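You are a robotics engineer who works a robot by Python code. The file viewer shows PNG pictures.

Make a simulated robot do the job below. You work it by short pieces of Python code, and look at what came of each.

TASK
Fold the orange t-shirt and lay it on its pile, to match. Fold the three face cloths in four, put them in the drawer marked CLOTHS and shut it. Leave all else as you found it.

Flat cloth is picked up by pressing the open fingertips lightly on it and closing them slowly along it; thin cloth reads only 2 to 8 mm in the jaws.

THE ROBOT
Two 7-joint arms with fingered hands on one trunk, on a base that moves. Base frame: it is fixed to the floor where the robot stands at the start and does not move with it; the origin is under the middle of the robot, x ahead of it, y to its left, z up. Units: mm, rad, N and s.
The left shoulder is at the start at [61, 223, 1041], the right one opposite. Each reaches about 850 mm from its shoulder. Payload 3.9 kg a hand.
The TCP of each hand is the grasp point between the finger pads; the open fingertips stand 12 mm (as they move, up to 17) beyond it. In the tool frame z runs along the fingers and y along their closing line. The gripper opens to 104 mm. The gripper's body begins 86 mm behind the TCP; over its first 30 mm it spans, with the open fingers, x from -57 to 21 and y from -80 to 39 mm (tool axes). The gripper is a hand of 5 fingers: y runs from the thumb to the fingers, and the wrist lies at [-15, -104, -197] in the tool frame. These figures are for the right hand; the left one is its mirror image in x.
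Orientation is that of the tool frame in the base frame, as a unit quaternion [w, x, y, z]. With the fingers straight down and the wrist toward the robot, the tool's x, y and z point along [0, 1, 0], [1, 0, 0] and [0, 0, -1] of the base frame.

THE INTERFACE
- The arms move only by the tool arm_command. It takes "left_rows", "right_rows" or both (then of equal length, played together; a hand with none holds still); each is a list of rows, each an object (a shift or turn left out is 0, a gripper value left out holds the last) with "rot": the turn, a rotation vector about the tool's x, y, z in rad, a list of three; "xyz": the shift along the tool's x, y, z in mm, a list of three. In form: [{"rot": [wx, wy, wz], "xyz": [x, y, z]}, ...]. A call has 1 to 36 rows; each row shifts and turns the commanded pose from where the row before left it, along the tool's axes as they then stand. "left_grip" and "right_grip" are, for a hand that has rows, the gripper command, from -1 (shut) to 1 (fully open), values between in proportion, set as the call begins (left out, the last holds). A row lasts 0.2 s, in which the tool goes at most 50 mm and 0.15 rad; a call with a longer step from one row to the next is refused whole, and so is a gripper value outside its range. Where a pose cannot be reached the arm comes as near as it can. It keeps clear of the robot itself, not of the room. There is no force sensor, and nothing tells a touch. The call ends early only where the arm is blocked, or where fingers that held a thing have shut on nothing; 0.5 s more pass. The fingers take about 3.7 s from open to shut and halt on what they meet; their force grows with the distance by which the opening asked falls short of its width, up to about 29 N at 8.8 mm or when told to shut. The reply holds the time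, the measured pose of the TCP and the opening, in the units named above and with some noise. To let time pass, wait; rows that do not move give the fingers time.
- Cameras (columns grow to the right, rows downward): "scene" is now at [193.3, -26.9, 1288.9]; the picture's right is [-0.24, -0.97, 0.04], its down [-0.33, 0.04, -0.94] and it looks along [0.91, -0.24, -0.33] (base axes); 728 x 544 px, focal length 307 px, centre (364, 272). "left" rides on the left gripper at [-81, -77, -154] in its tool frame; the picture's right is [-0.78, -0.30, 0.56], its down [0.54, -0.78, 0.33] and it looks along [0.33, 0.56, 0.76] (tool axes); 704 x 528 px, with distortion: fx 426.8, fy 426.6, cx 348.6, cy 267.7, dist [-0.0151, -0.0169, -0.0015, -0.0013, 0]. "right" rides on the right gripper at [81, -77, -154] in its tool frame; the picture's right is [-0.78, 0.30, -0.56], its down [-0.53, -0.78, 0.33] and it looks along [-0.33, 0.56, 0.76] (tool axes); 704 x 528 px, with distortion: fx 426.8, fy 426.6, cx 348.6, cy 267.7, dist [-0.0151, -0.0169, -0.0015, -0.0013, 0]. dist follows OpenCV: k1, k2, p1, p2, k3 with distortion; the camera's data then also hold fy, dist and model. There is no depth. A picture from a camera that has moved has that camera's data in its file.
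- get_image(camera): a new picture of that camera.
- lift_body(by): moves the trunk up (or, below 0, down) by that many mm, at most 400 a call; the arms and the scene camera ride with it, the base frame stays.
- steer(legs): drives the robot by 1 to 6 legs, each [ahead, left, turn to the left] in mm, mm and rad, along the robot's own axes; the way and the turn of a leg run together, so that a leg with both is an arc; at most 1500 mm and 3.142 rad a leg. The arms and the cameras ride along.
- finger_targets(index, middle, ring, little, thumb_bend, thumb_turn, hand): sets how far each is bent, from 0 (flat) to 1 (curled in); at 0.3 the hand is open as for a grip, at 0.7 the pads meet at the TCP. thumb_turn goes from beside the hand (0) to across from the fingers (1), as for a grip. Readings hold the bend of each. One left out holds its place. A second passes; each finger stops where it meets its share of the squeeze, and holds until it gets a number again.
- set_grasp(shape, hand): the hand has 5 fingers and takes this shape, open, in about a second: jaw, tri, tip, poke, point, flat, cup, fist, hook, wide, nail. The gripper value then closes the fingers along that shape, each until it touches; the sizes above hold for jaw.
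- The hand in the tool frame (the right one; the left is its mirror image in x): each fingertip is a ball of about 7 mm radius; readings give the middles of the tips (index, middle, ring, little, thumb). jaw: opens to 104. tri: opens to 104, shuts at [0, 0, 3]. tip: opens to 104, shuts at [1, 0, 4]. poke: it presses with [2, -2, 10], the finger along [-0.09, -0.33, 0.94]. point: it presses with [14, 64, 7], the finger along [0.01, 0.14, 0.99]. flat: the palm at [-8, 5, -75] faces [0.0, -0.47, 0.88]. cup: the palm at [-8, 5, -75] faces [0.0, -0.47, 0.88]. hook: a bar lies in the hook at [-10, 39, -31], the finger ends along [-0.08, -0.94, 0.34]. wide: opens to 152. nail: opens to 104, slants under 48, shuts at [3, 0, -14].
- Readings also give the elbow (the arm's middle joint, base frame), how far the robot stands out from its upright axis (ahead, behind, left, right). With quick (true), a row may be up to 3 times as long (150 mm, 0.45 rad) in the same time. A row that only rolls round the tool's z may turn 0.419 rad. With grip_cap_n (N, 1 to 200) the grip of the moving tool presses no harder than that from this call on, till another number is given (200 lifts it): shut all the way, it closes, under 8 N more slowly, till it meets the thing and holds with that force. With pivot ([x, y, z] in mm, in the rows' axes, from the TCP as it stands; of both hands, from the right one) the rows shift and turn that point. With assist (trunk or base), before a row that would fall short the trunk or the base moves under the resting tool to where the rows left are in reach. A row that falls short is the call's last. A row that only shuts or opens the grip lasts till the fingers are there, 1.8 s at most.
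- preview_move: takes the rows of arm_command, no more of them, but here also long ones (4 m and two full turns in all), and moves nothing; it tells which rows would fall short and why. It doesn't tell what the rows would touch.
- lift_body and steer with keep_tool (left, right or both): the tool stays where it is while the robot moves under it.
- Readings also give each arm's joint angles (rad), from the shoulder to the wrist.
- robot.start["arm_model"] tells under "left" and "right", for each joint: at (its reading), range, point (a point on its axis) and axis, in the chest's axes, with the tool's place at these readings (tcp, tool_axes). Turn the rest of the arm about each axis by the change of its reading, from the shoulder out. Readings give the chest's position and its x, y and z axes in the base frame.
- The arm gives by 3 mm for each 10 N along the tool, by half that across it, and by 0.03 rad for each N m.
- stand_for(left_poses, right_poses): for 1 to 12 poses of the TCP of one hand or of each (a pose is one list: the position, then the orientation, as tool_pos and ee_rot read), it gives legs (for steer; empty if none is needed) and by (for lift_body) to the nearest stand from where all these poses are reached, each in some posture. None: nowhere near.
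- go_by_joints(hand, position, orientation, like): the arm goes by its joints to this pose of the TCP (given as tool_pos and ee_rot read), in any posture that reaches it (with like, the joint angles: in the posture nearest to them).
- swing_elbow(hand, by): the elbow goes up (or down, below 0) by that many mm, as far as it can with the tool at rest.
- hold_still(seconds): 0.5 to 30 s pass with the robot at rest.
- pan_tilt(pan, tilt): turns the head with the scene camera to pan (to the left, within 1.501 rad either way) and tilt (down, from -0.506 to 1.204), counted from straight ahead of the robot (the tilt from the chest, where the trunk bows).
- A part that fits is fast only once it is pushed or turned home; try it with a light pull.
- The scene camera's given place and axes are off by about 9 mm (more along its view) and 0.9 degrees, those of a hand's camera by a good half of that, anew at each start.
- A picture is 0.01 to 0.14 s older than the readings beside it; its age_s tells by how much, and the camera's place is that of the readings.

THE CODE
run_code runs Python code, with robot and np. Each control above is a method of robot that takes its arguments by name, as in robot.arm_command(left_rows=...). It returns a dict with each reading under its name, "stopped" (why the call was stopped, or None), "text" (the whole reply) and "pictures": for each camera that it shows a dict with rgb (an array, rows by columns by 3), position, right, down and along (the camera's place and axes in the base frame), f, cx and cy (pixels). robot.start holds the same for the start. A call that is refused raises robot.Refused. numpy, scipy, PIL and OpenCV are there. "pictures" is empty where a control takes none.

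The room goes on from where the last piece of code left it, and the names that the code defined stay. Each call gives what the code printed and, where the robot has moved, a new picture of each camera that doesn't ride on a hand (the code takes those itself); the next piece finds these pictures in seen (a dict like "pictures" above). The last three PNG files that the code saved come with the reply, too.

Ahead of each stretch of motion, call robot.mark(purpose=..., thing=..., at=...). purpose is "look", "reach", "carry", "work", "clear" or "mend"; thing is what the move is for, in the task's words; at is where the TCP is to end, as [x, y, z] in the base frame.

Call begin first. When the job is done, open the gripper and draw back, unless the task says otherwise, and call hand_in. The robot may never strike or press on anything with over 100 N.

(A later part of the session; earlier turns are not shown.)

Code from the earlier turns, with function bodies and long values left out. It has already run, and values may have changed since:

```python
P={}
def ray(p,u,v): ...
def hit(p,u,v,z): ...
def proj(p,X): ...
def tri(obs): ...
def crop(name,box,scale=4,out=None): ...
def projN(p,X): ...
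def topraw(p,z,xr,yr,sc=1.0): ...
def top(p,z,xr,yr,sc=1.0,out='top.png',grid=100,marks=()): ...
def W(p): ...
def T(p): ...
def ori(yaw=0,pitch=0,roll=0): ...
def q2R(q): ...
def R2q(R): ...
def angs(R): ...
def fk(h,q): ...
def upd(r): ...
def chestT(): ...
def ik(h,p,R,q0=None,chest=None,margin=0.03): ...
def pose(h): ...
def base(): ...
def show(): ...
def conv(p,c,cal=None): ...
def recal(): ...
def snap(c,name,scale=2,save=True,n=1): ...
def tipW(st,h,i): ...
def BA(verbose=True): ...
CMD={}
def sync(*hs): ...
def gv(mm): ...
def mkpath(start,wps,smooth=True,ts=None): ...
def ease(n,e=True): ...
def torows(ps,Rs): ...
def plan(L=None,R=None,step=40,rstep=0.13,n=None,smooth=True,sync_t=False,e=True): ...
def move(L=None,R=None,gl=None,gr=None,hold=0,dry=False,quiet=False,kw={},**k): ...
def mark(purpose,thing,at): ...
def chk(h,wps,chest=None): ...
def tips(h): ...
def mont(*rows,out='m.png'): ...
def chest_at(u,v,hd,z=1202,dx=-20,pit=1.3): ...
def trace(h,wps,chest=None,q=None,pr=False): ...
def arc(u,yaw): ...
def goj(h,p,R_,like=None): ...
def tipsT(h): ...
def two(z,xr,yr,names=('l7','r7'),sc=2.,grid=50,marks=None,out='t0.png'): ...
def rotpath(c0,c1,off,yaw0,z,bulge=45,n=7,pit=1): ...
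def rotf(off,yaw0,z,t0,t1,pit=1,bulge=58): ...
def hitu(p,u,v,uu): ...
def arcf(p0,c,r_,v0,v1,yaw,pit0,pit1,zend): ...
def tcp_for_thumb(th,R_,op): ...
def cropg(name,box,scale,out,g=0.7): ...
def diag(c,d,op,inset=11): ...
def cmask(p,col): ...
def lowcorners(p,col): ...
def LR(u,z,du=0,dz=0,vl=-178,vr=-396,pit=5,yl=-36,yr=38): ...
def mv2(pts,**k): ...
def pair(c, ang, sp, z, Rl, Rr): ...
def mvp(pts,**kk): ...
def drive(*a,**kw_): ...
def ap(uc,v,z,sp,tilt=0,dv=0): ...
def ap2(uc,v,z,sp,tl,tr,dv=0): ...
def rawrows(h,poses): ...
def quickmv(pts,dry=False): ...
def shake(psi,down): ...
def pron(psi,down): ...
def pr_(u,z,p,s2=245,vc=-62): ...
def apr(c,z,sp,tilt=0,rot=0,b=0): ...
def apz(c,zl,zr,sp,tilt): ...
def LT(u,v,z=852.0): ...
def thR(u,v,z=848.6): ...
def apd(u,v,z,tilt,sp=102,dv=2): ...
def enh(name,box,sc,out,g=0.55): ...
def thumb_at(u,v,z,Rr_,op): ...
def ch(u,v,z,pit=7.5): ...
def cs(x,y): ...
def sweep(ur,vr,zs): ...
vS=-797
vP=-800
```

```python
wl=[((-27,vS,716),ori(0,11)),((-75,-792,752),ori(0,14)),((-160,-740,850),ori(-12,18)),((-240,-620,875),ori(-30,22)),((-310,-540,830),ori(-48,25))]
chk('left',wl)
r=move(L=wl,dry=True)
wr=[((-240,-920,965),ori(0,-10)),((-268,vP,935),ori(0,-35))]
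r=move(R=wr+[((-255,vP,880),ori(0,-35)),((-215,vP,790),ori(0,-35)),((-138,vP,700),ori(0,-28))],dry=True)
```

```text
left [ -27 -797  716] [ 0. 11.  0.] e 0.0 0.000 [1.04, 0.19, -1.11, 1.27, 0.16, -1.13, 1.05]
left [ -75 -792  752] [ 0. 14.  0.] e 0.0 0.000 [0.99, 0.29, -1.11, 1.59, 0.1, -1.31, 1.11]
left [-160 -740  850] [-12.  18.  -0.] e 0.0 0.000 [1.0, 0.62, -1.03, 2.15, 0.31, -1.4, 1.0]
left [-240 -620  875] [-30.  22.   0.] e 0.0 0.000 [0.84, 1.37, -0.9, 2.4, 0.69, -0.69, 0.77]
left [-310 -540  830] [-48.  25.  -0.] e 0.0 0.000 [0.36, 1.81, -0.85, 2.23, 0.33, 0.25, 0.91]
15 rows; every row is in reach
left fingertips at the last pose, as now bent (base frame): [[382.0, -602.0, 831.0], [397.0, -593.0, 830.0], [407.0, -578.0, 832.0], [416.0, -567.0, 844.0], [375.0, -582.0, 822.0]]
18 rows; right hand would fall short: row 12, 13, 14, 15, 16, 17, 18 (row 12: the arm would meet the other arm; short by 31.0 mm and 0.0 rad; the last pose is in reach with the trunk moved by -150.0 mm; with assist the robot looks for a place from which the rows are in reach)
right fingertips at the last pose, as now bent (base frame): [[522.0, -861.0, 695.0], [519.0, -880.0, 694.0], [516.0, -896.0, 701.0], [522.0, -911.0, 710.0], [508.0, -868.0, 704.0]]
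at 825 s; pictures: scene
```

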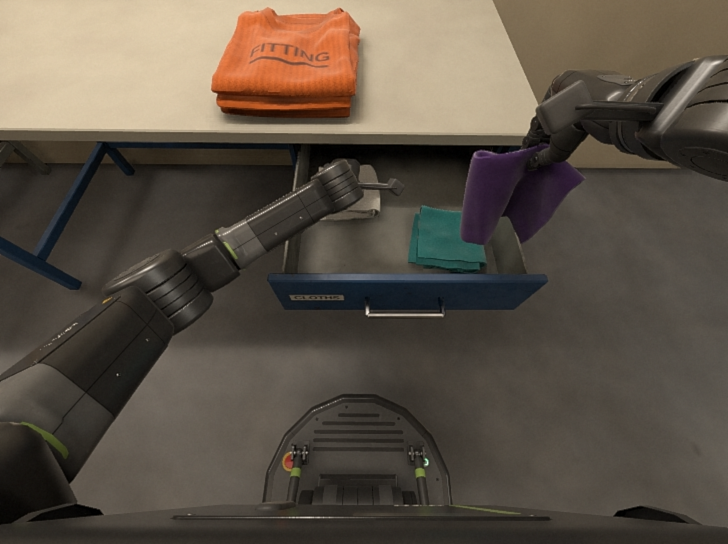

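```python
mark('clear','white face cloth',(-310,-540,830))
move(L=wl[:1],n=3,quiet=True)
pr_=CMD['right']
wl2=wl[1:]
wr2=[((-218,-1034,988),ori(0,13)),((-228,-1000,980),ori(0,4)),((-248,-900,958),ori(0,-16)),((-268,vP,938),ori(0,-35))]
r=move(L=wl2,R=wr2,dry=True,sync_t=True)
if 'every row is in reach' in r['text']:
    mark('carry','purple face cloth',(-268,vP,938))
    move(L=wl2,R=wr2,sync_t=True)
    show()
    snap('left','l1');snap('scene','s1');snap('right','r2')
```

```text
18 rows; every row is in reach
left fingertips at the last pose, as now bent (base frame): [[385.0, -606.0, 832.0], [399.0, -596.0, 832.0], [412.0, -586.0, 836.0], [421.0, -574.0, 847.0], [373.0, -579.0, 820.0]]
right fingertips at the last pose, as now bent (base frame): [[392.0, -846.0, 933.0], [389.0, -864.0, 931.0], [387.0, -880.0, 938.0], [393.0, -895.0, 947.0], [379.0, -852.0, 943.0]]
left 18 rows [-310.2 -539.1  829.1] [-48.   25.1   0.1] err [-0.2  0.9 -0.9] open 13.9
right 18 rows [-268.2 -798.8  938.2] [  0.  -34.9  -0.1] err [-0.2  1.2  0.2] open 0.0
left [-310.2 -539.1  829.1] [-48.   25.1   0.1] open 13.9 q [1.2, 1.75, -1.57, 2.24, 2.64, -0.26, -1.45] elb [-660.4 -272.1 1098. ]
right [-268.2 -798.8  938.2] [  0.  -34.9  -0.1] open 0.0 q [1.76, 0.25, -1.4, 1.65, 1.61, -1.75, 1.41] elb [ -307.3 -1105.6  1104. ]
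base [-673.4 -822.6   -0.4] chest [-667.3 -819.6 1084.6] pitch 7.5 trunk [-201.0, 190.0] t 831.1 None
at 832 s; pictures: scene, l1.png, s1.png, r2.png
```

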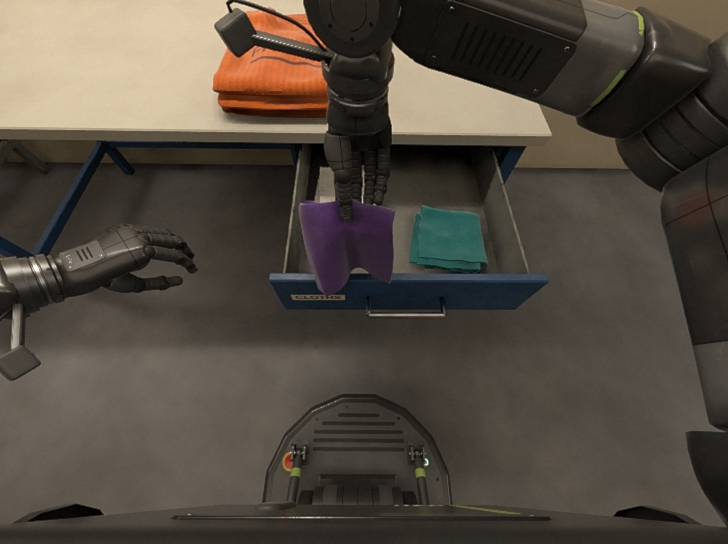

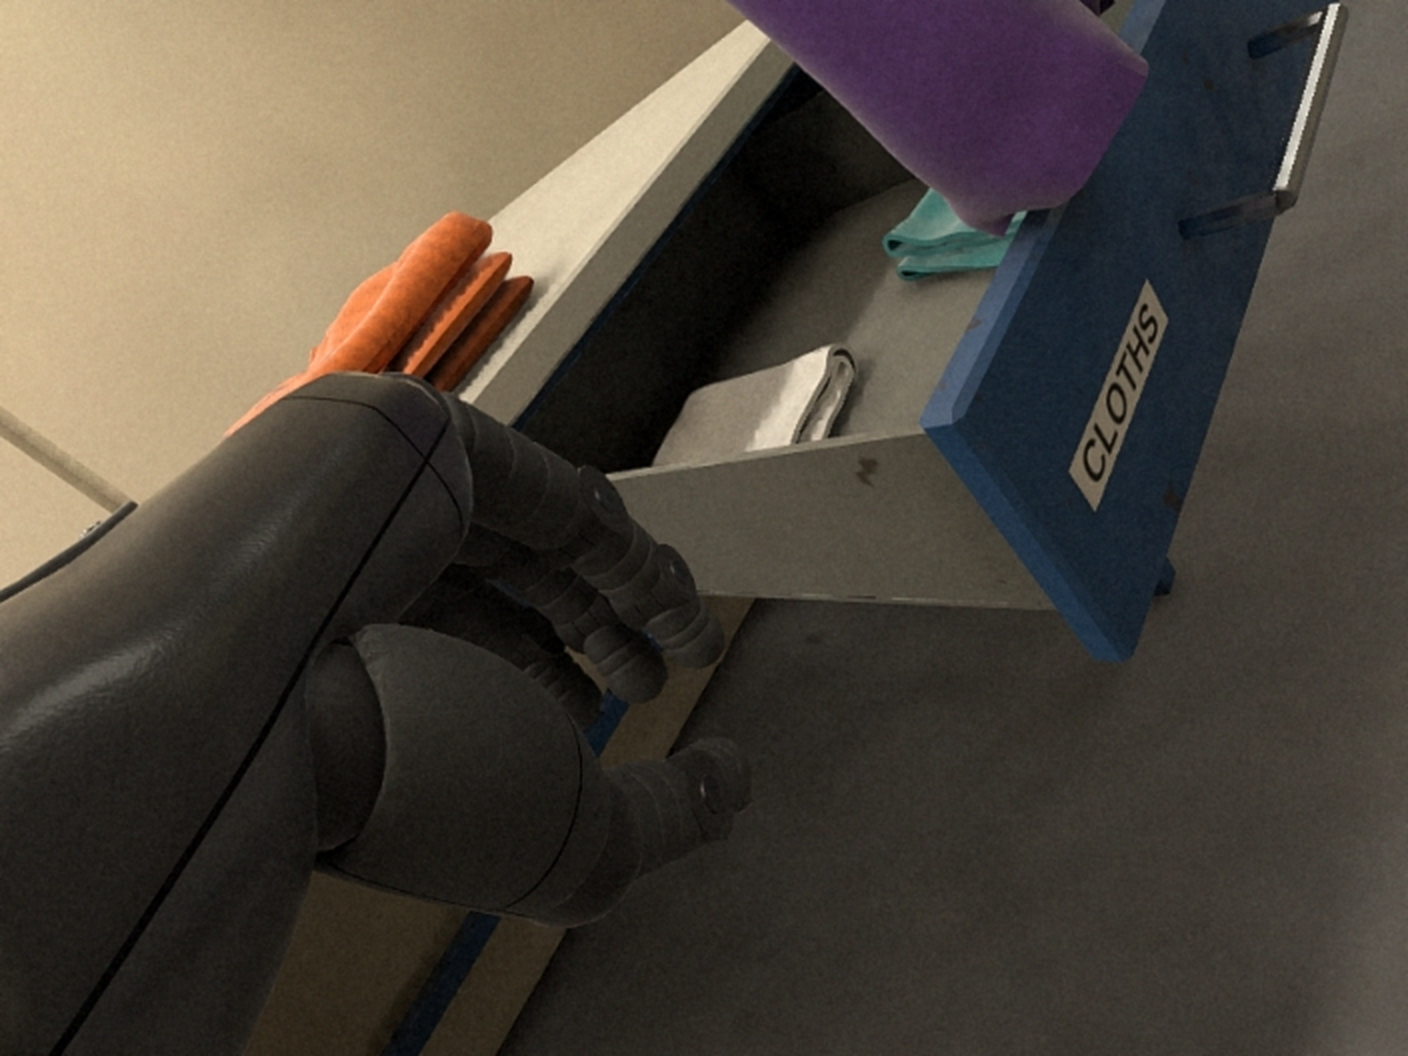

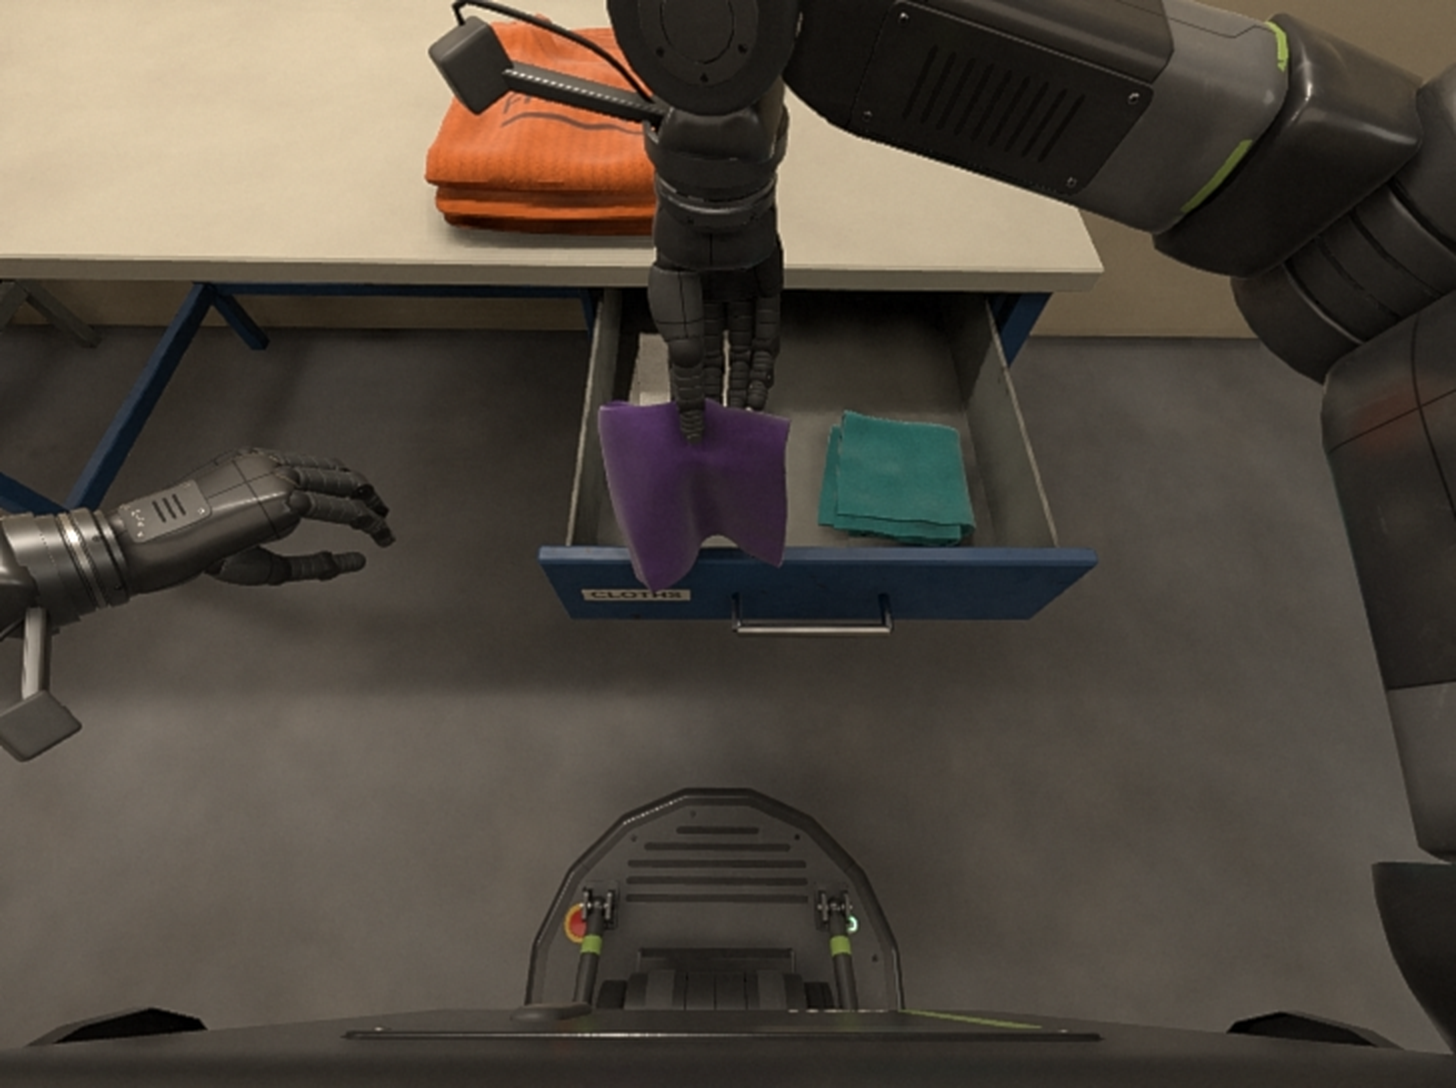

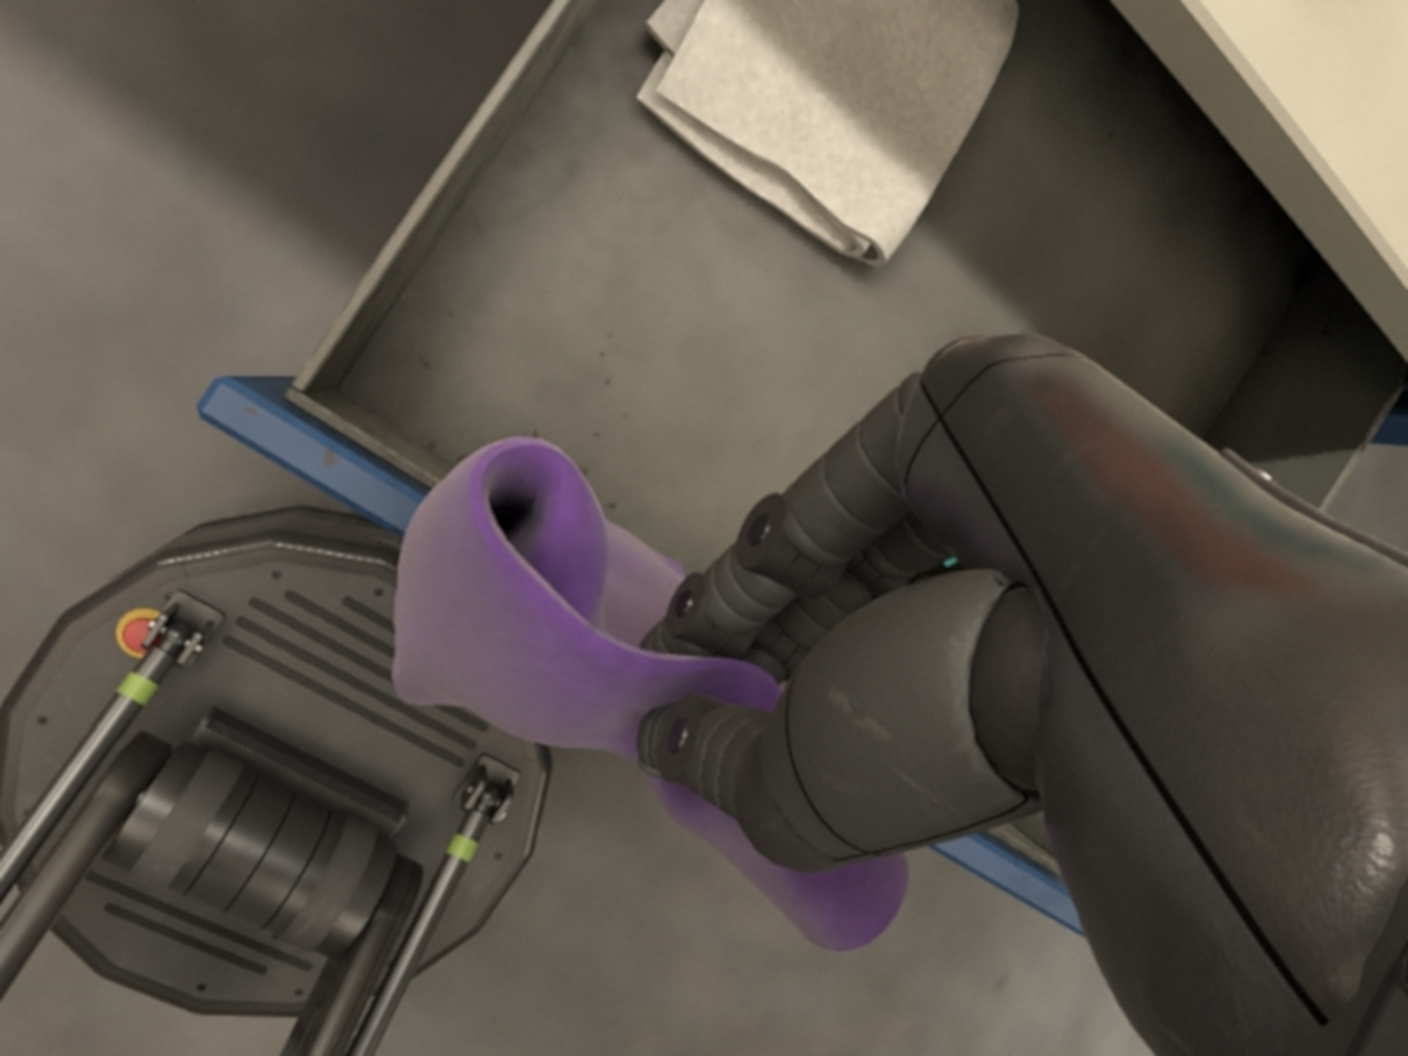

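```python
for z in(790,805,820):
    print(z,'r low',hit(P['r2'],683/2,565/2,z).round(),'l low',hit(P['l1'],1005/2,232/2,z).round(),'s mid',hit(P['s1'],715/2,535/2,z).round())
print('crest end',tri([(P['s1'],655/2,590/2),(P['l1'],1145/2,70/2),(P['r2'],400/2,697/2)]))
print('lowest',tri([(P['l1'],1005/2,232/2),(P['r2'],683/2,565/2)]))
print('front corner',tri([(P['l1'],924/2,418/2),(P['r2'],218/2,379/2)]),tri([(P['l1'],955/2,425/2),(P['r2'],198/2,408/2)]))
print('inner floor corner',hit(P['r2'],340/2,395/2,672).round(),hit(P['r2'],440/2,457/2,672).round(),'white near',hit(P['r2'],640/2,98/2,680).round(),hit(P['r2'],745/2,190/2,678).round(),hit(P['r2'],875/2,263/2,680).round())
r=move(R=[((-330,vP,935),ori(0,-35)),((-330,vP,880),ori(0,-35))],dry=True)
```

```text
790 r low [-254. -834.  790.] l low [-281. -762.  790.] s mid [-275. -815.  790.]
805 r low [-254. -829.  805.] l low [-299. -735.  805.] s mid [-283. -815.  805.]
820 r low [-253. -823.  820.] l low [-318. -707.  820.] s mid [-291. -815.  820.]
crest end (array([-342.4, -767.9,  822.3]), [0.8983513679507553, 0.9006131325837137, 1.4580793083666121])
lowest (array([-245.2, -836.4,  757. ]), [12.914052633720672, 12.914052633720718])
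front corner (array([-289.3, -664.1,  790.9]), [1.110914777249326, 1.1109147772494516]) (array([-300.7, -662.9,  787.8]), [0.10964274300124979, 0.10964274300138412])
inner floor corner [-281. -688.  672.] [-280. -741.  672.] white near [ -84. -722.  680.] [ -83. -788.  678.] [ -67. -866.  680.]
4 rows; every row is in reach
right fingertips at the last pose, as now bent (base frame): [[330.0, -838.0, 875.0], [328.0, -857.0, 874.0], [325.0, -873.0, 880.0], [332.0, -888.0, 889.0], [316.0, -844.0, 885.0]]
at 832 s; pictures: scene
```

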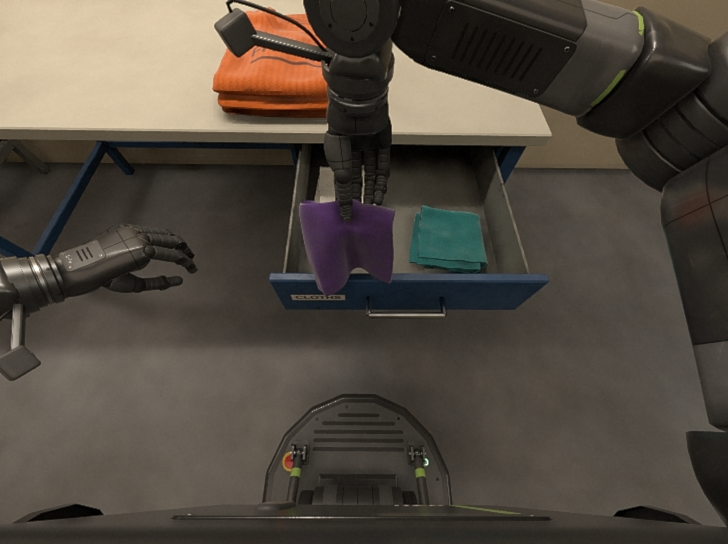

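```python
w1=[((-318,vP,934),ori(0,-35)),((-332,vP,900),ori(0,-35)),((-318,vP,862),ori(0,-35)),((-268,vP,828),ori(0,-35)),((-228,vP,788),ori(0,-35))]
w2=[((-192,vP,738),ori(0,-33)),((-162,vP,712),ori(0,-30)),((-140,vP,703),ori(0,-27))]
r=move(R=w1+w2,dry=True,step=30)
if 'every row is in reach' in r['text']:
    mark('carry','purple face cloth',(-140,vP,703))
    move(R=w1,step=28)
    snap('left','l1');snap('scene','s1',save=False);snap('right','r2')
    enh('s1',(260,160,460,330),5,'c.png',0.7)
```

```text
16 rows; every row is in reach
right fingertips at the last pose, as now bent (base frame): [[520.0, -861.0, 699.0], [518.0, -880.0, 697.0], [515.0, -896.0, 703.0], [520.0, -911.0, 713.0], [505.0, -867.0, 707.0]]
right 12 rows [-227.7 -799.6  787.6] [  0.1 -35.1  -0.1] err [ 0.3  0.4 -0.4] open 0.0
at 835 s; pictures: scene, l1.png, r2.png, c.png
```

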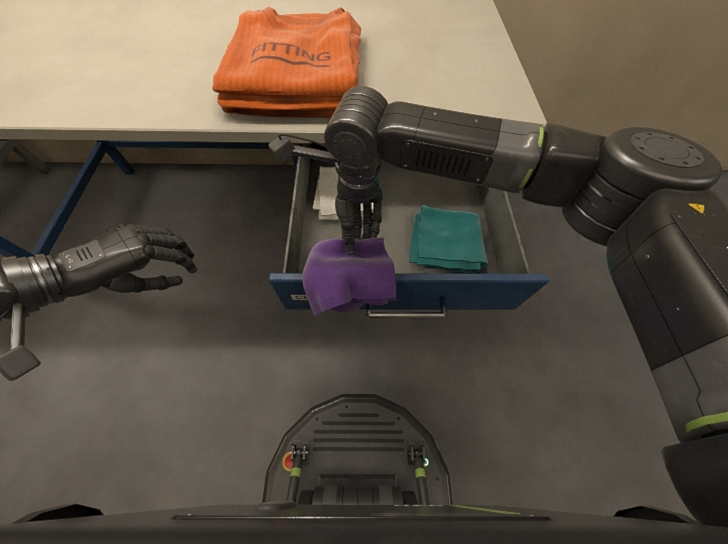

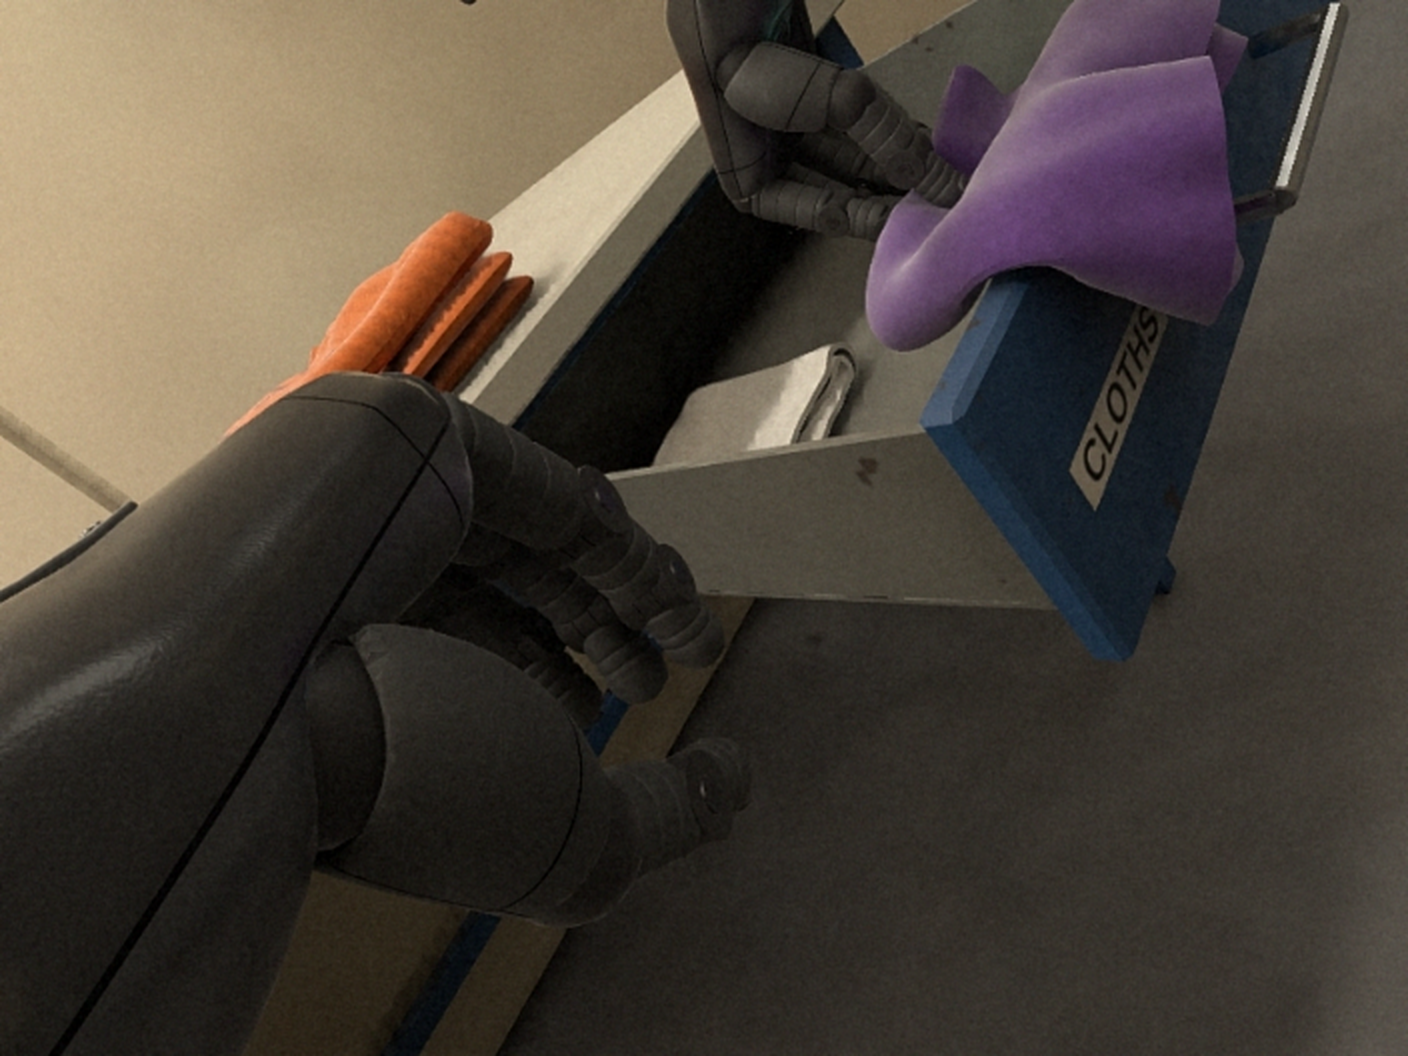

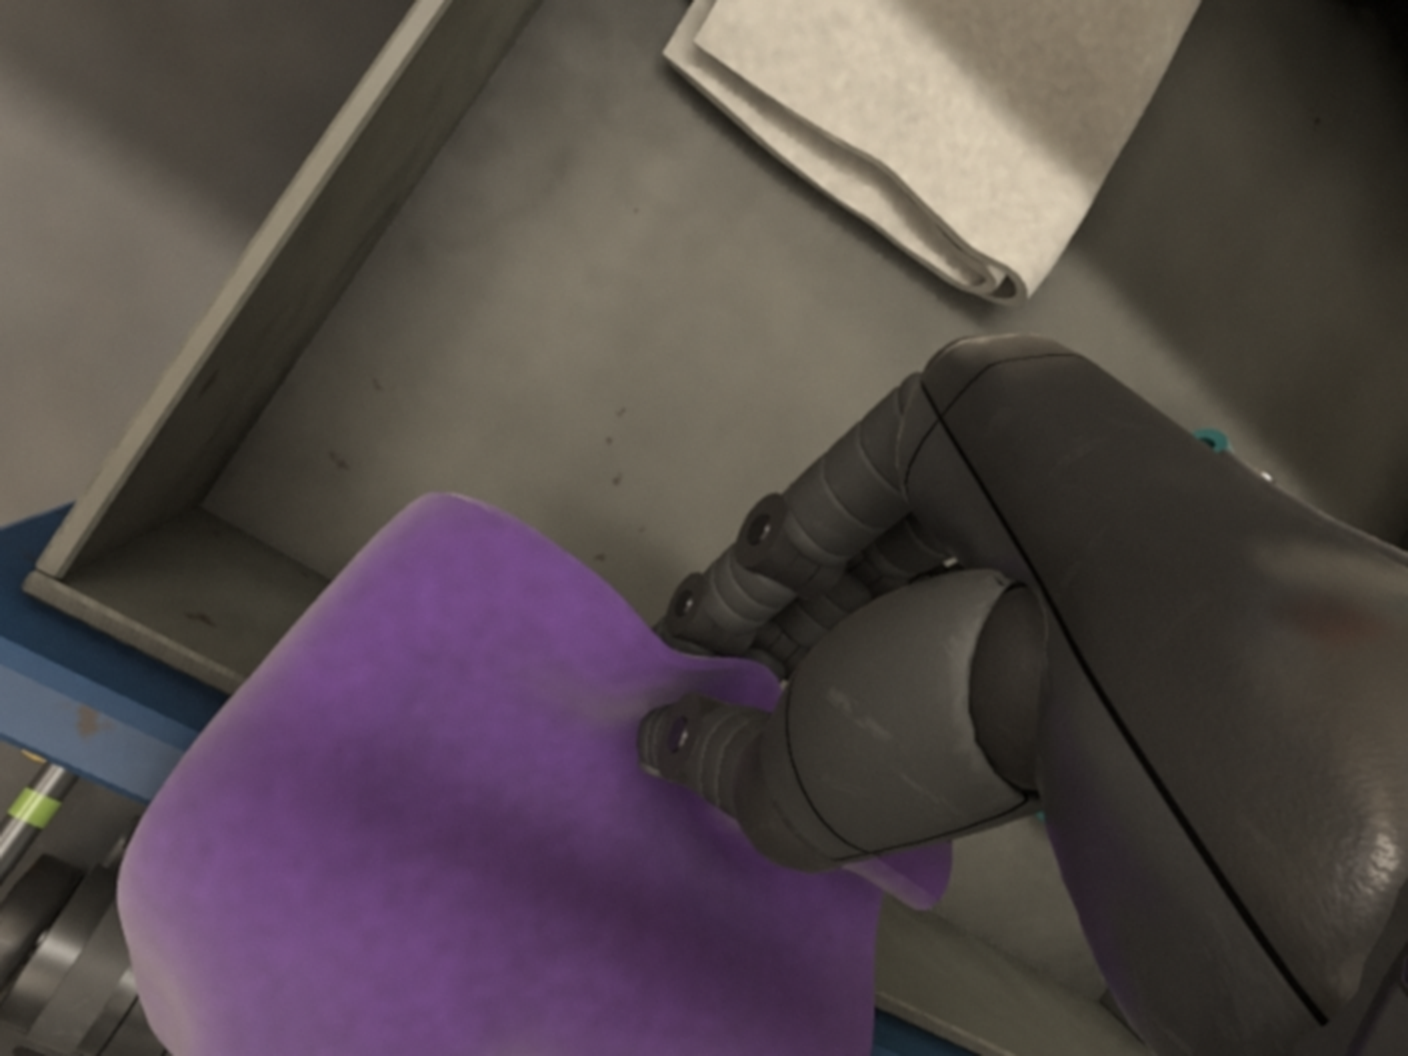

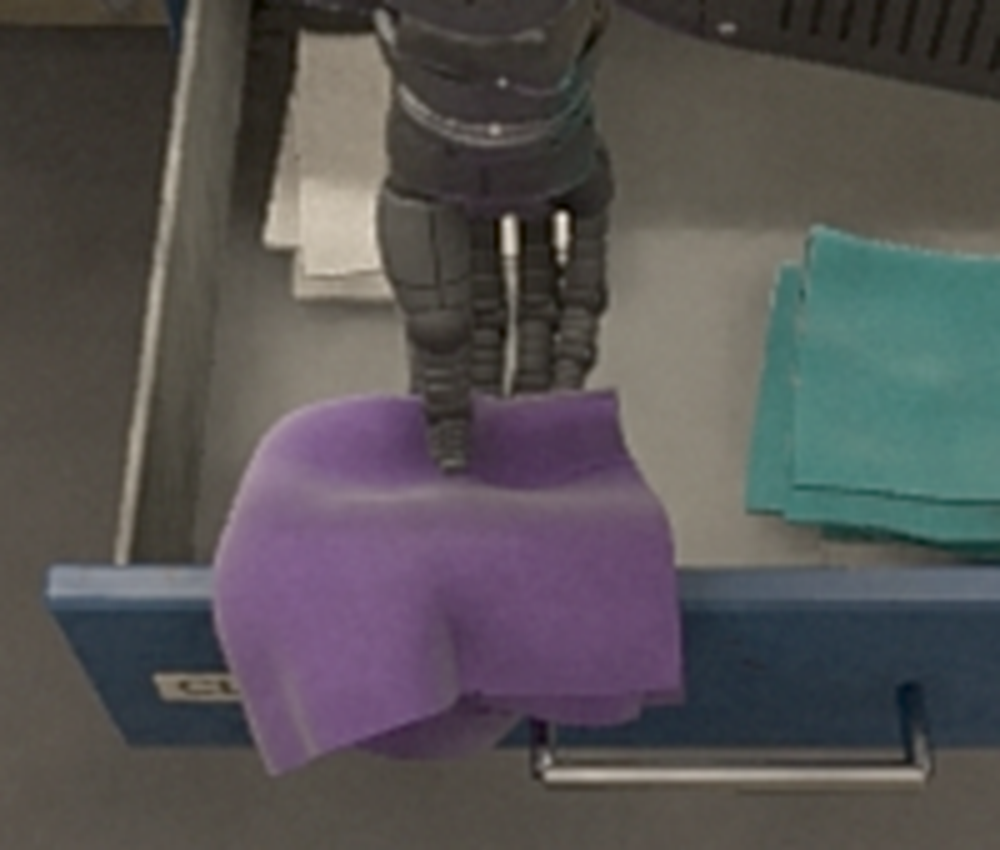

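```python
w2=[((-194,vP,738),ori(0,-33)),((-164,vP,712),ori(0,-30)),((-136,vP,703),ori(0,-27))]
move(R=w2,step=24)
print(tipsT('right'))
snap('left','l1');snap('scene','s1',n=2,save=False);snap('right','r2',n=2)
enh('s1',(260,130,460,300),5,'c.png',0.7)
```

```text
right 7 rows [-135.3 -799.5  702.7] [ -0.1 -27.3  -0.3] err [ 0.7  0.5 -0.3] open 0.0
[[-135.7 -792.1  697.8]
 [-134.7 -811.6  696.9]
 [-136.2 -827.5  703.3]
 [-128.8 -841.3  713.4]
 [-148.6 -800.5  705.1]]
at 837 s; pictures: scene, l1.png, r2.png, c.png
```

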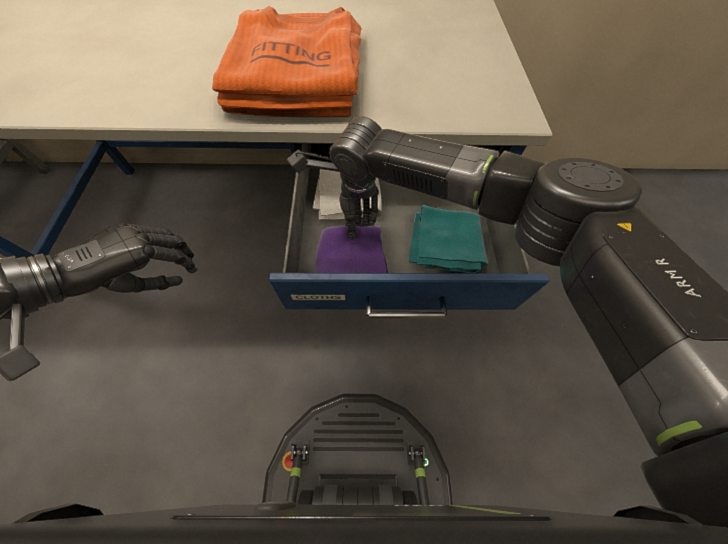

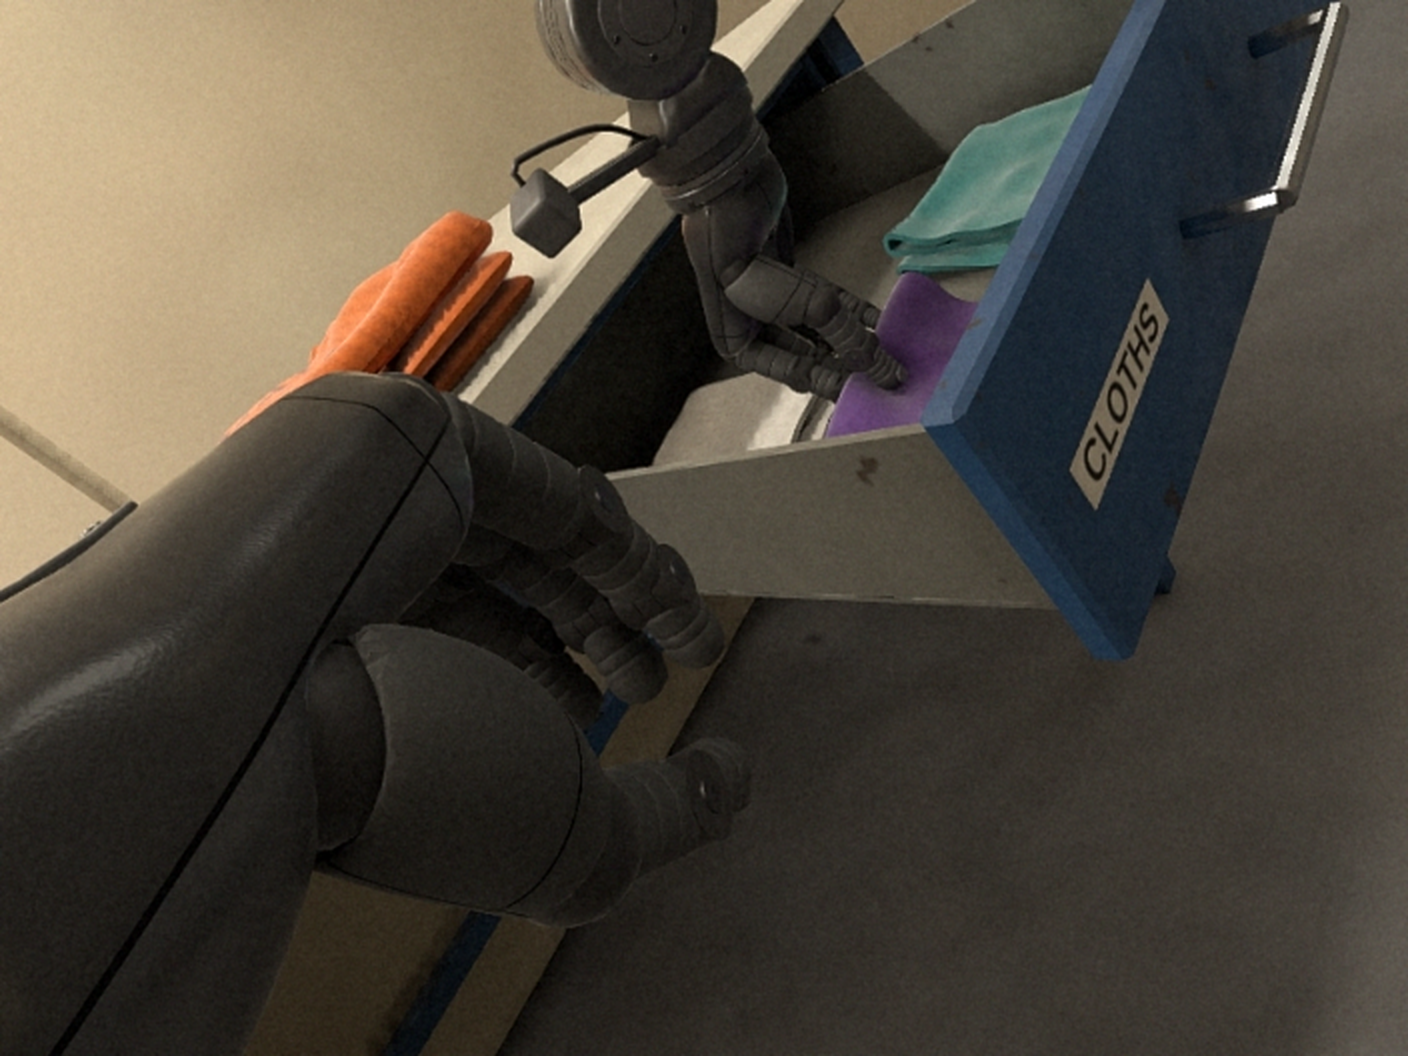

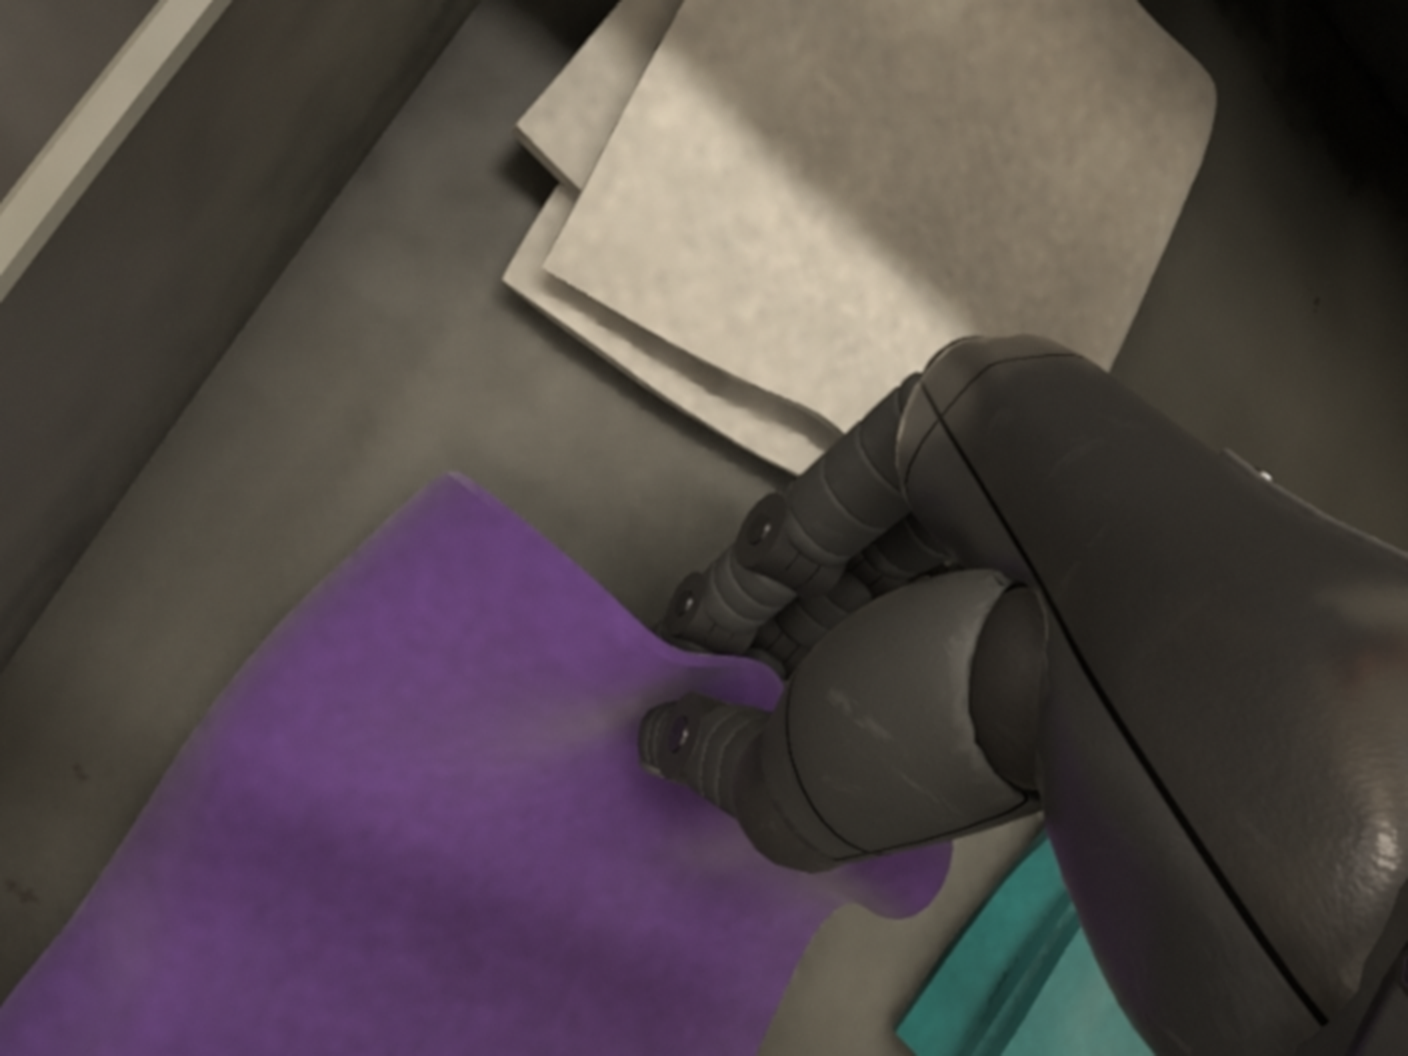

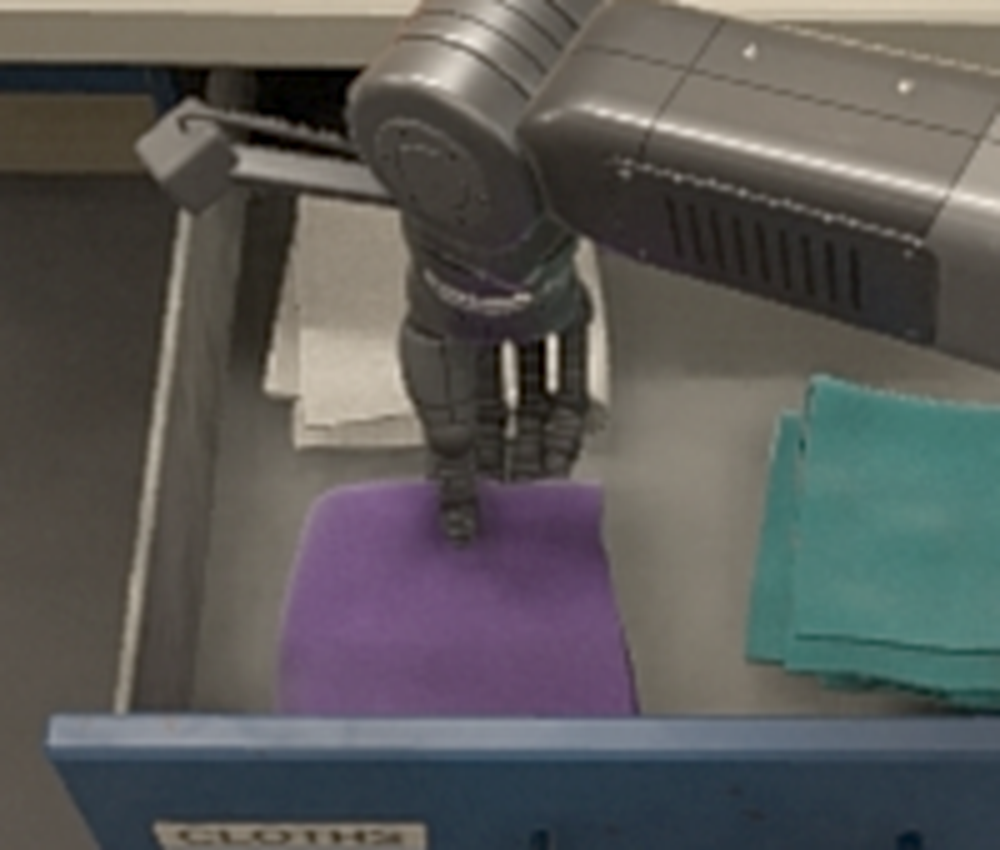

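```python
move(R=[((-127,vP,702),ori(0,-27))],n=2,quiet=True)
mark('clear','purple face cloth',(-125,vP,760))
move(R=[((-127,vP,702),ori(0,-27))],gr=44,n=7,e=False)
print(tipsT('right'))
snap('right','r1',n=2);snap('left','l1',n=2,save=False);snap('scene','s1',n=2,save=False)
enh('l1',(340,90,540,250),5,'c.png',0.7)
```

```text
right 7 rows [-126.5 -799.5  702.1] [ -0.1 -27.1  -0.3] err [0.5 0.5 0.1] open 43.9
[[-102.2 -793.6  685.2]
 [-103.5 -810.3  685.2]
 [ -99.8 -827.4  688.3]
 [ -93.9 -842.5  698.9]
 [-154.5 -799.2  713. ]]
at 840 s; pictures: scene, r1.png, c.png
```

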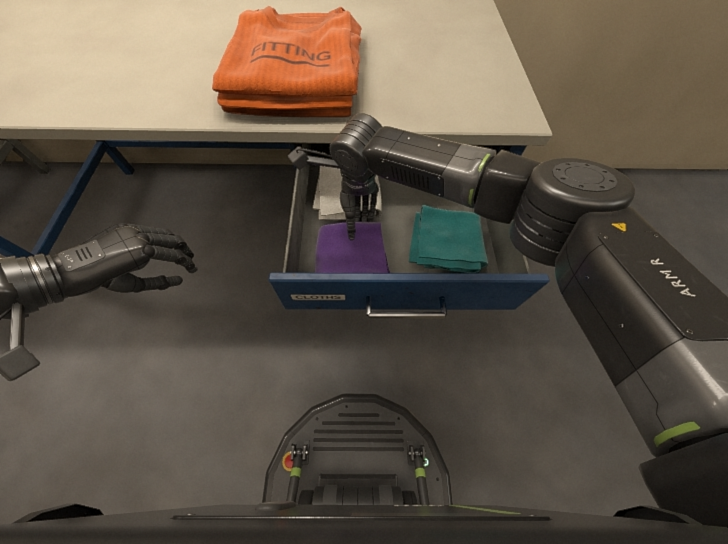

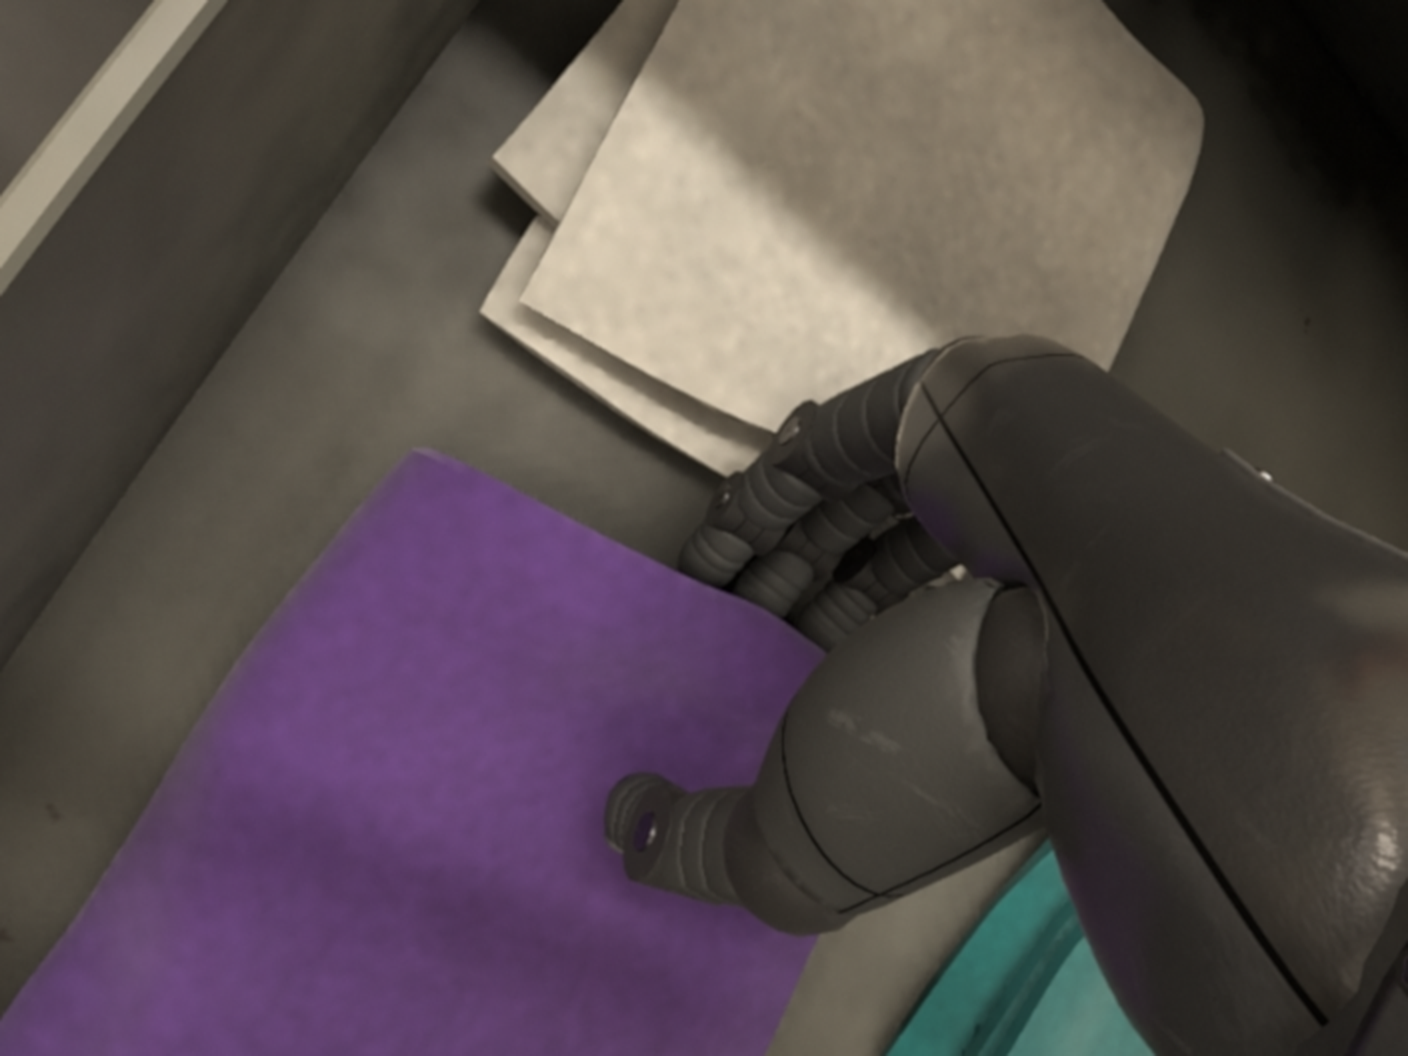

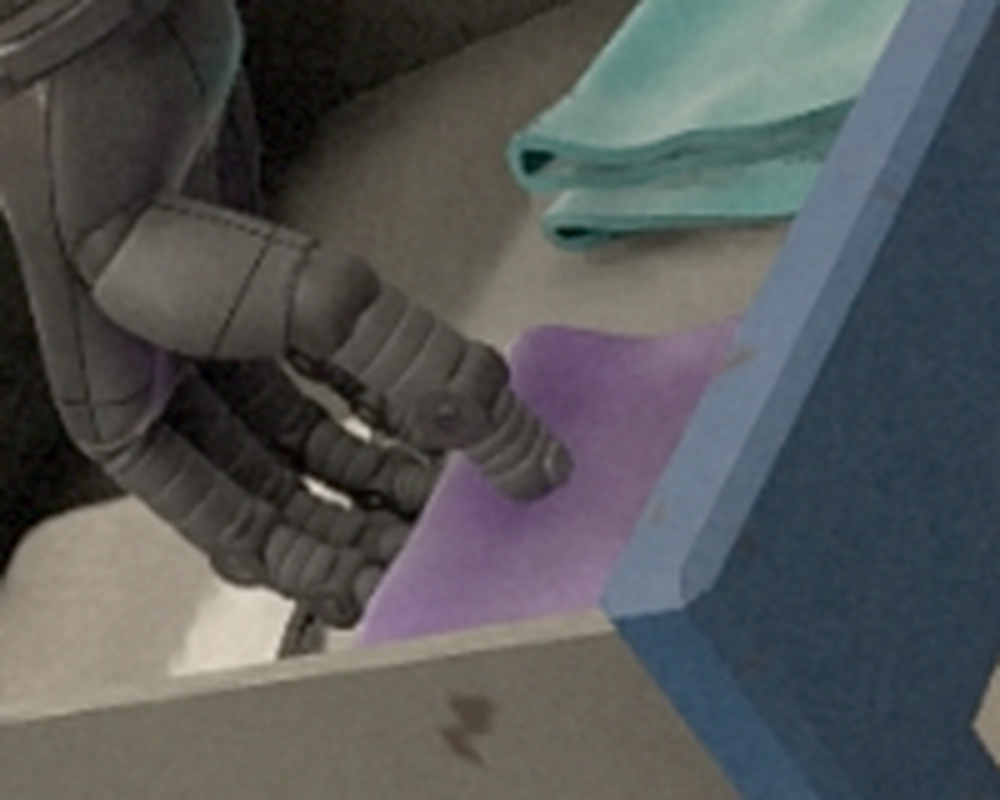

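```python
w3=[((-119,vP,720),ori(0,-27)),((-116,vP-4,750),ori(0,-28)),((-150,-850,830),ori(0,-32))]
r=move(R=w3,dry=True,step=24)
if 'every row is in reach' in r['text']:
    mark('clear','purple face cloth',(-150,-850,830))
    move(R=w3,step=24)
    snap('right','r1',n=3);snap('left','l1',n=3,save=False);snap('scene','s1',n=3,save=False)
    enh('l1',(340,90,540,250),5,'c.png',0.7)
    top(P['r1'],690,(-300,120),(-960,-660),sc=2.5,out='top.png',grid=50)
```

```text
8 rows; every row is in reach
right fingertips at the last pose, as now bent (base frame): [[525.0, -913.0, 811.0], [523.0, -930.0, 811.0], [524.0, -947.0, 814.0], [529.0, -963.0, 824.0], [475.0, -913.0, 843.0]]
right 8 rows [-149.7 -849.1  829.5] [ -0.1 -31.7   0.1] err [ 0.3  0.9 -0.5] open 43.9
at 842 s; pictures: scene, r1.png, c.png, top.png
```

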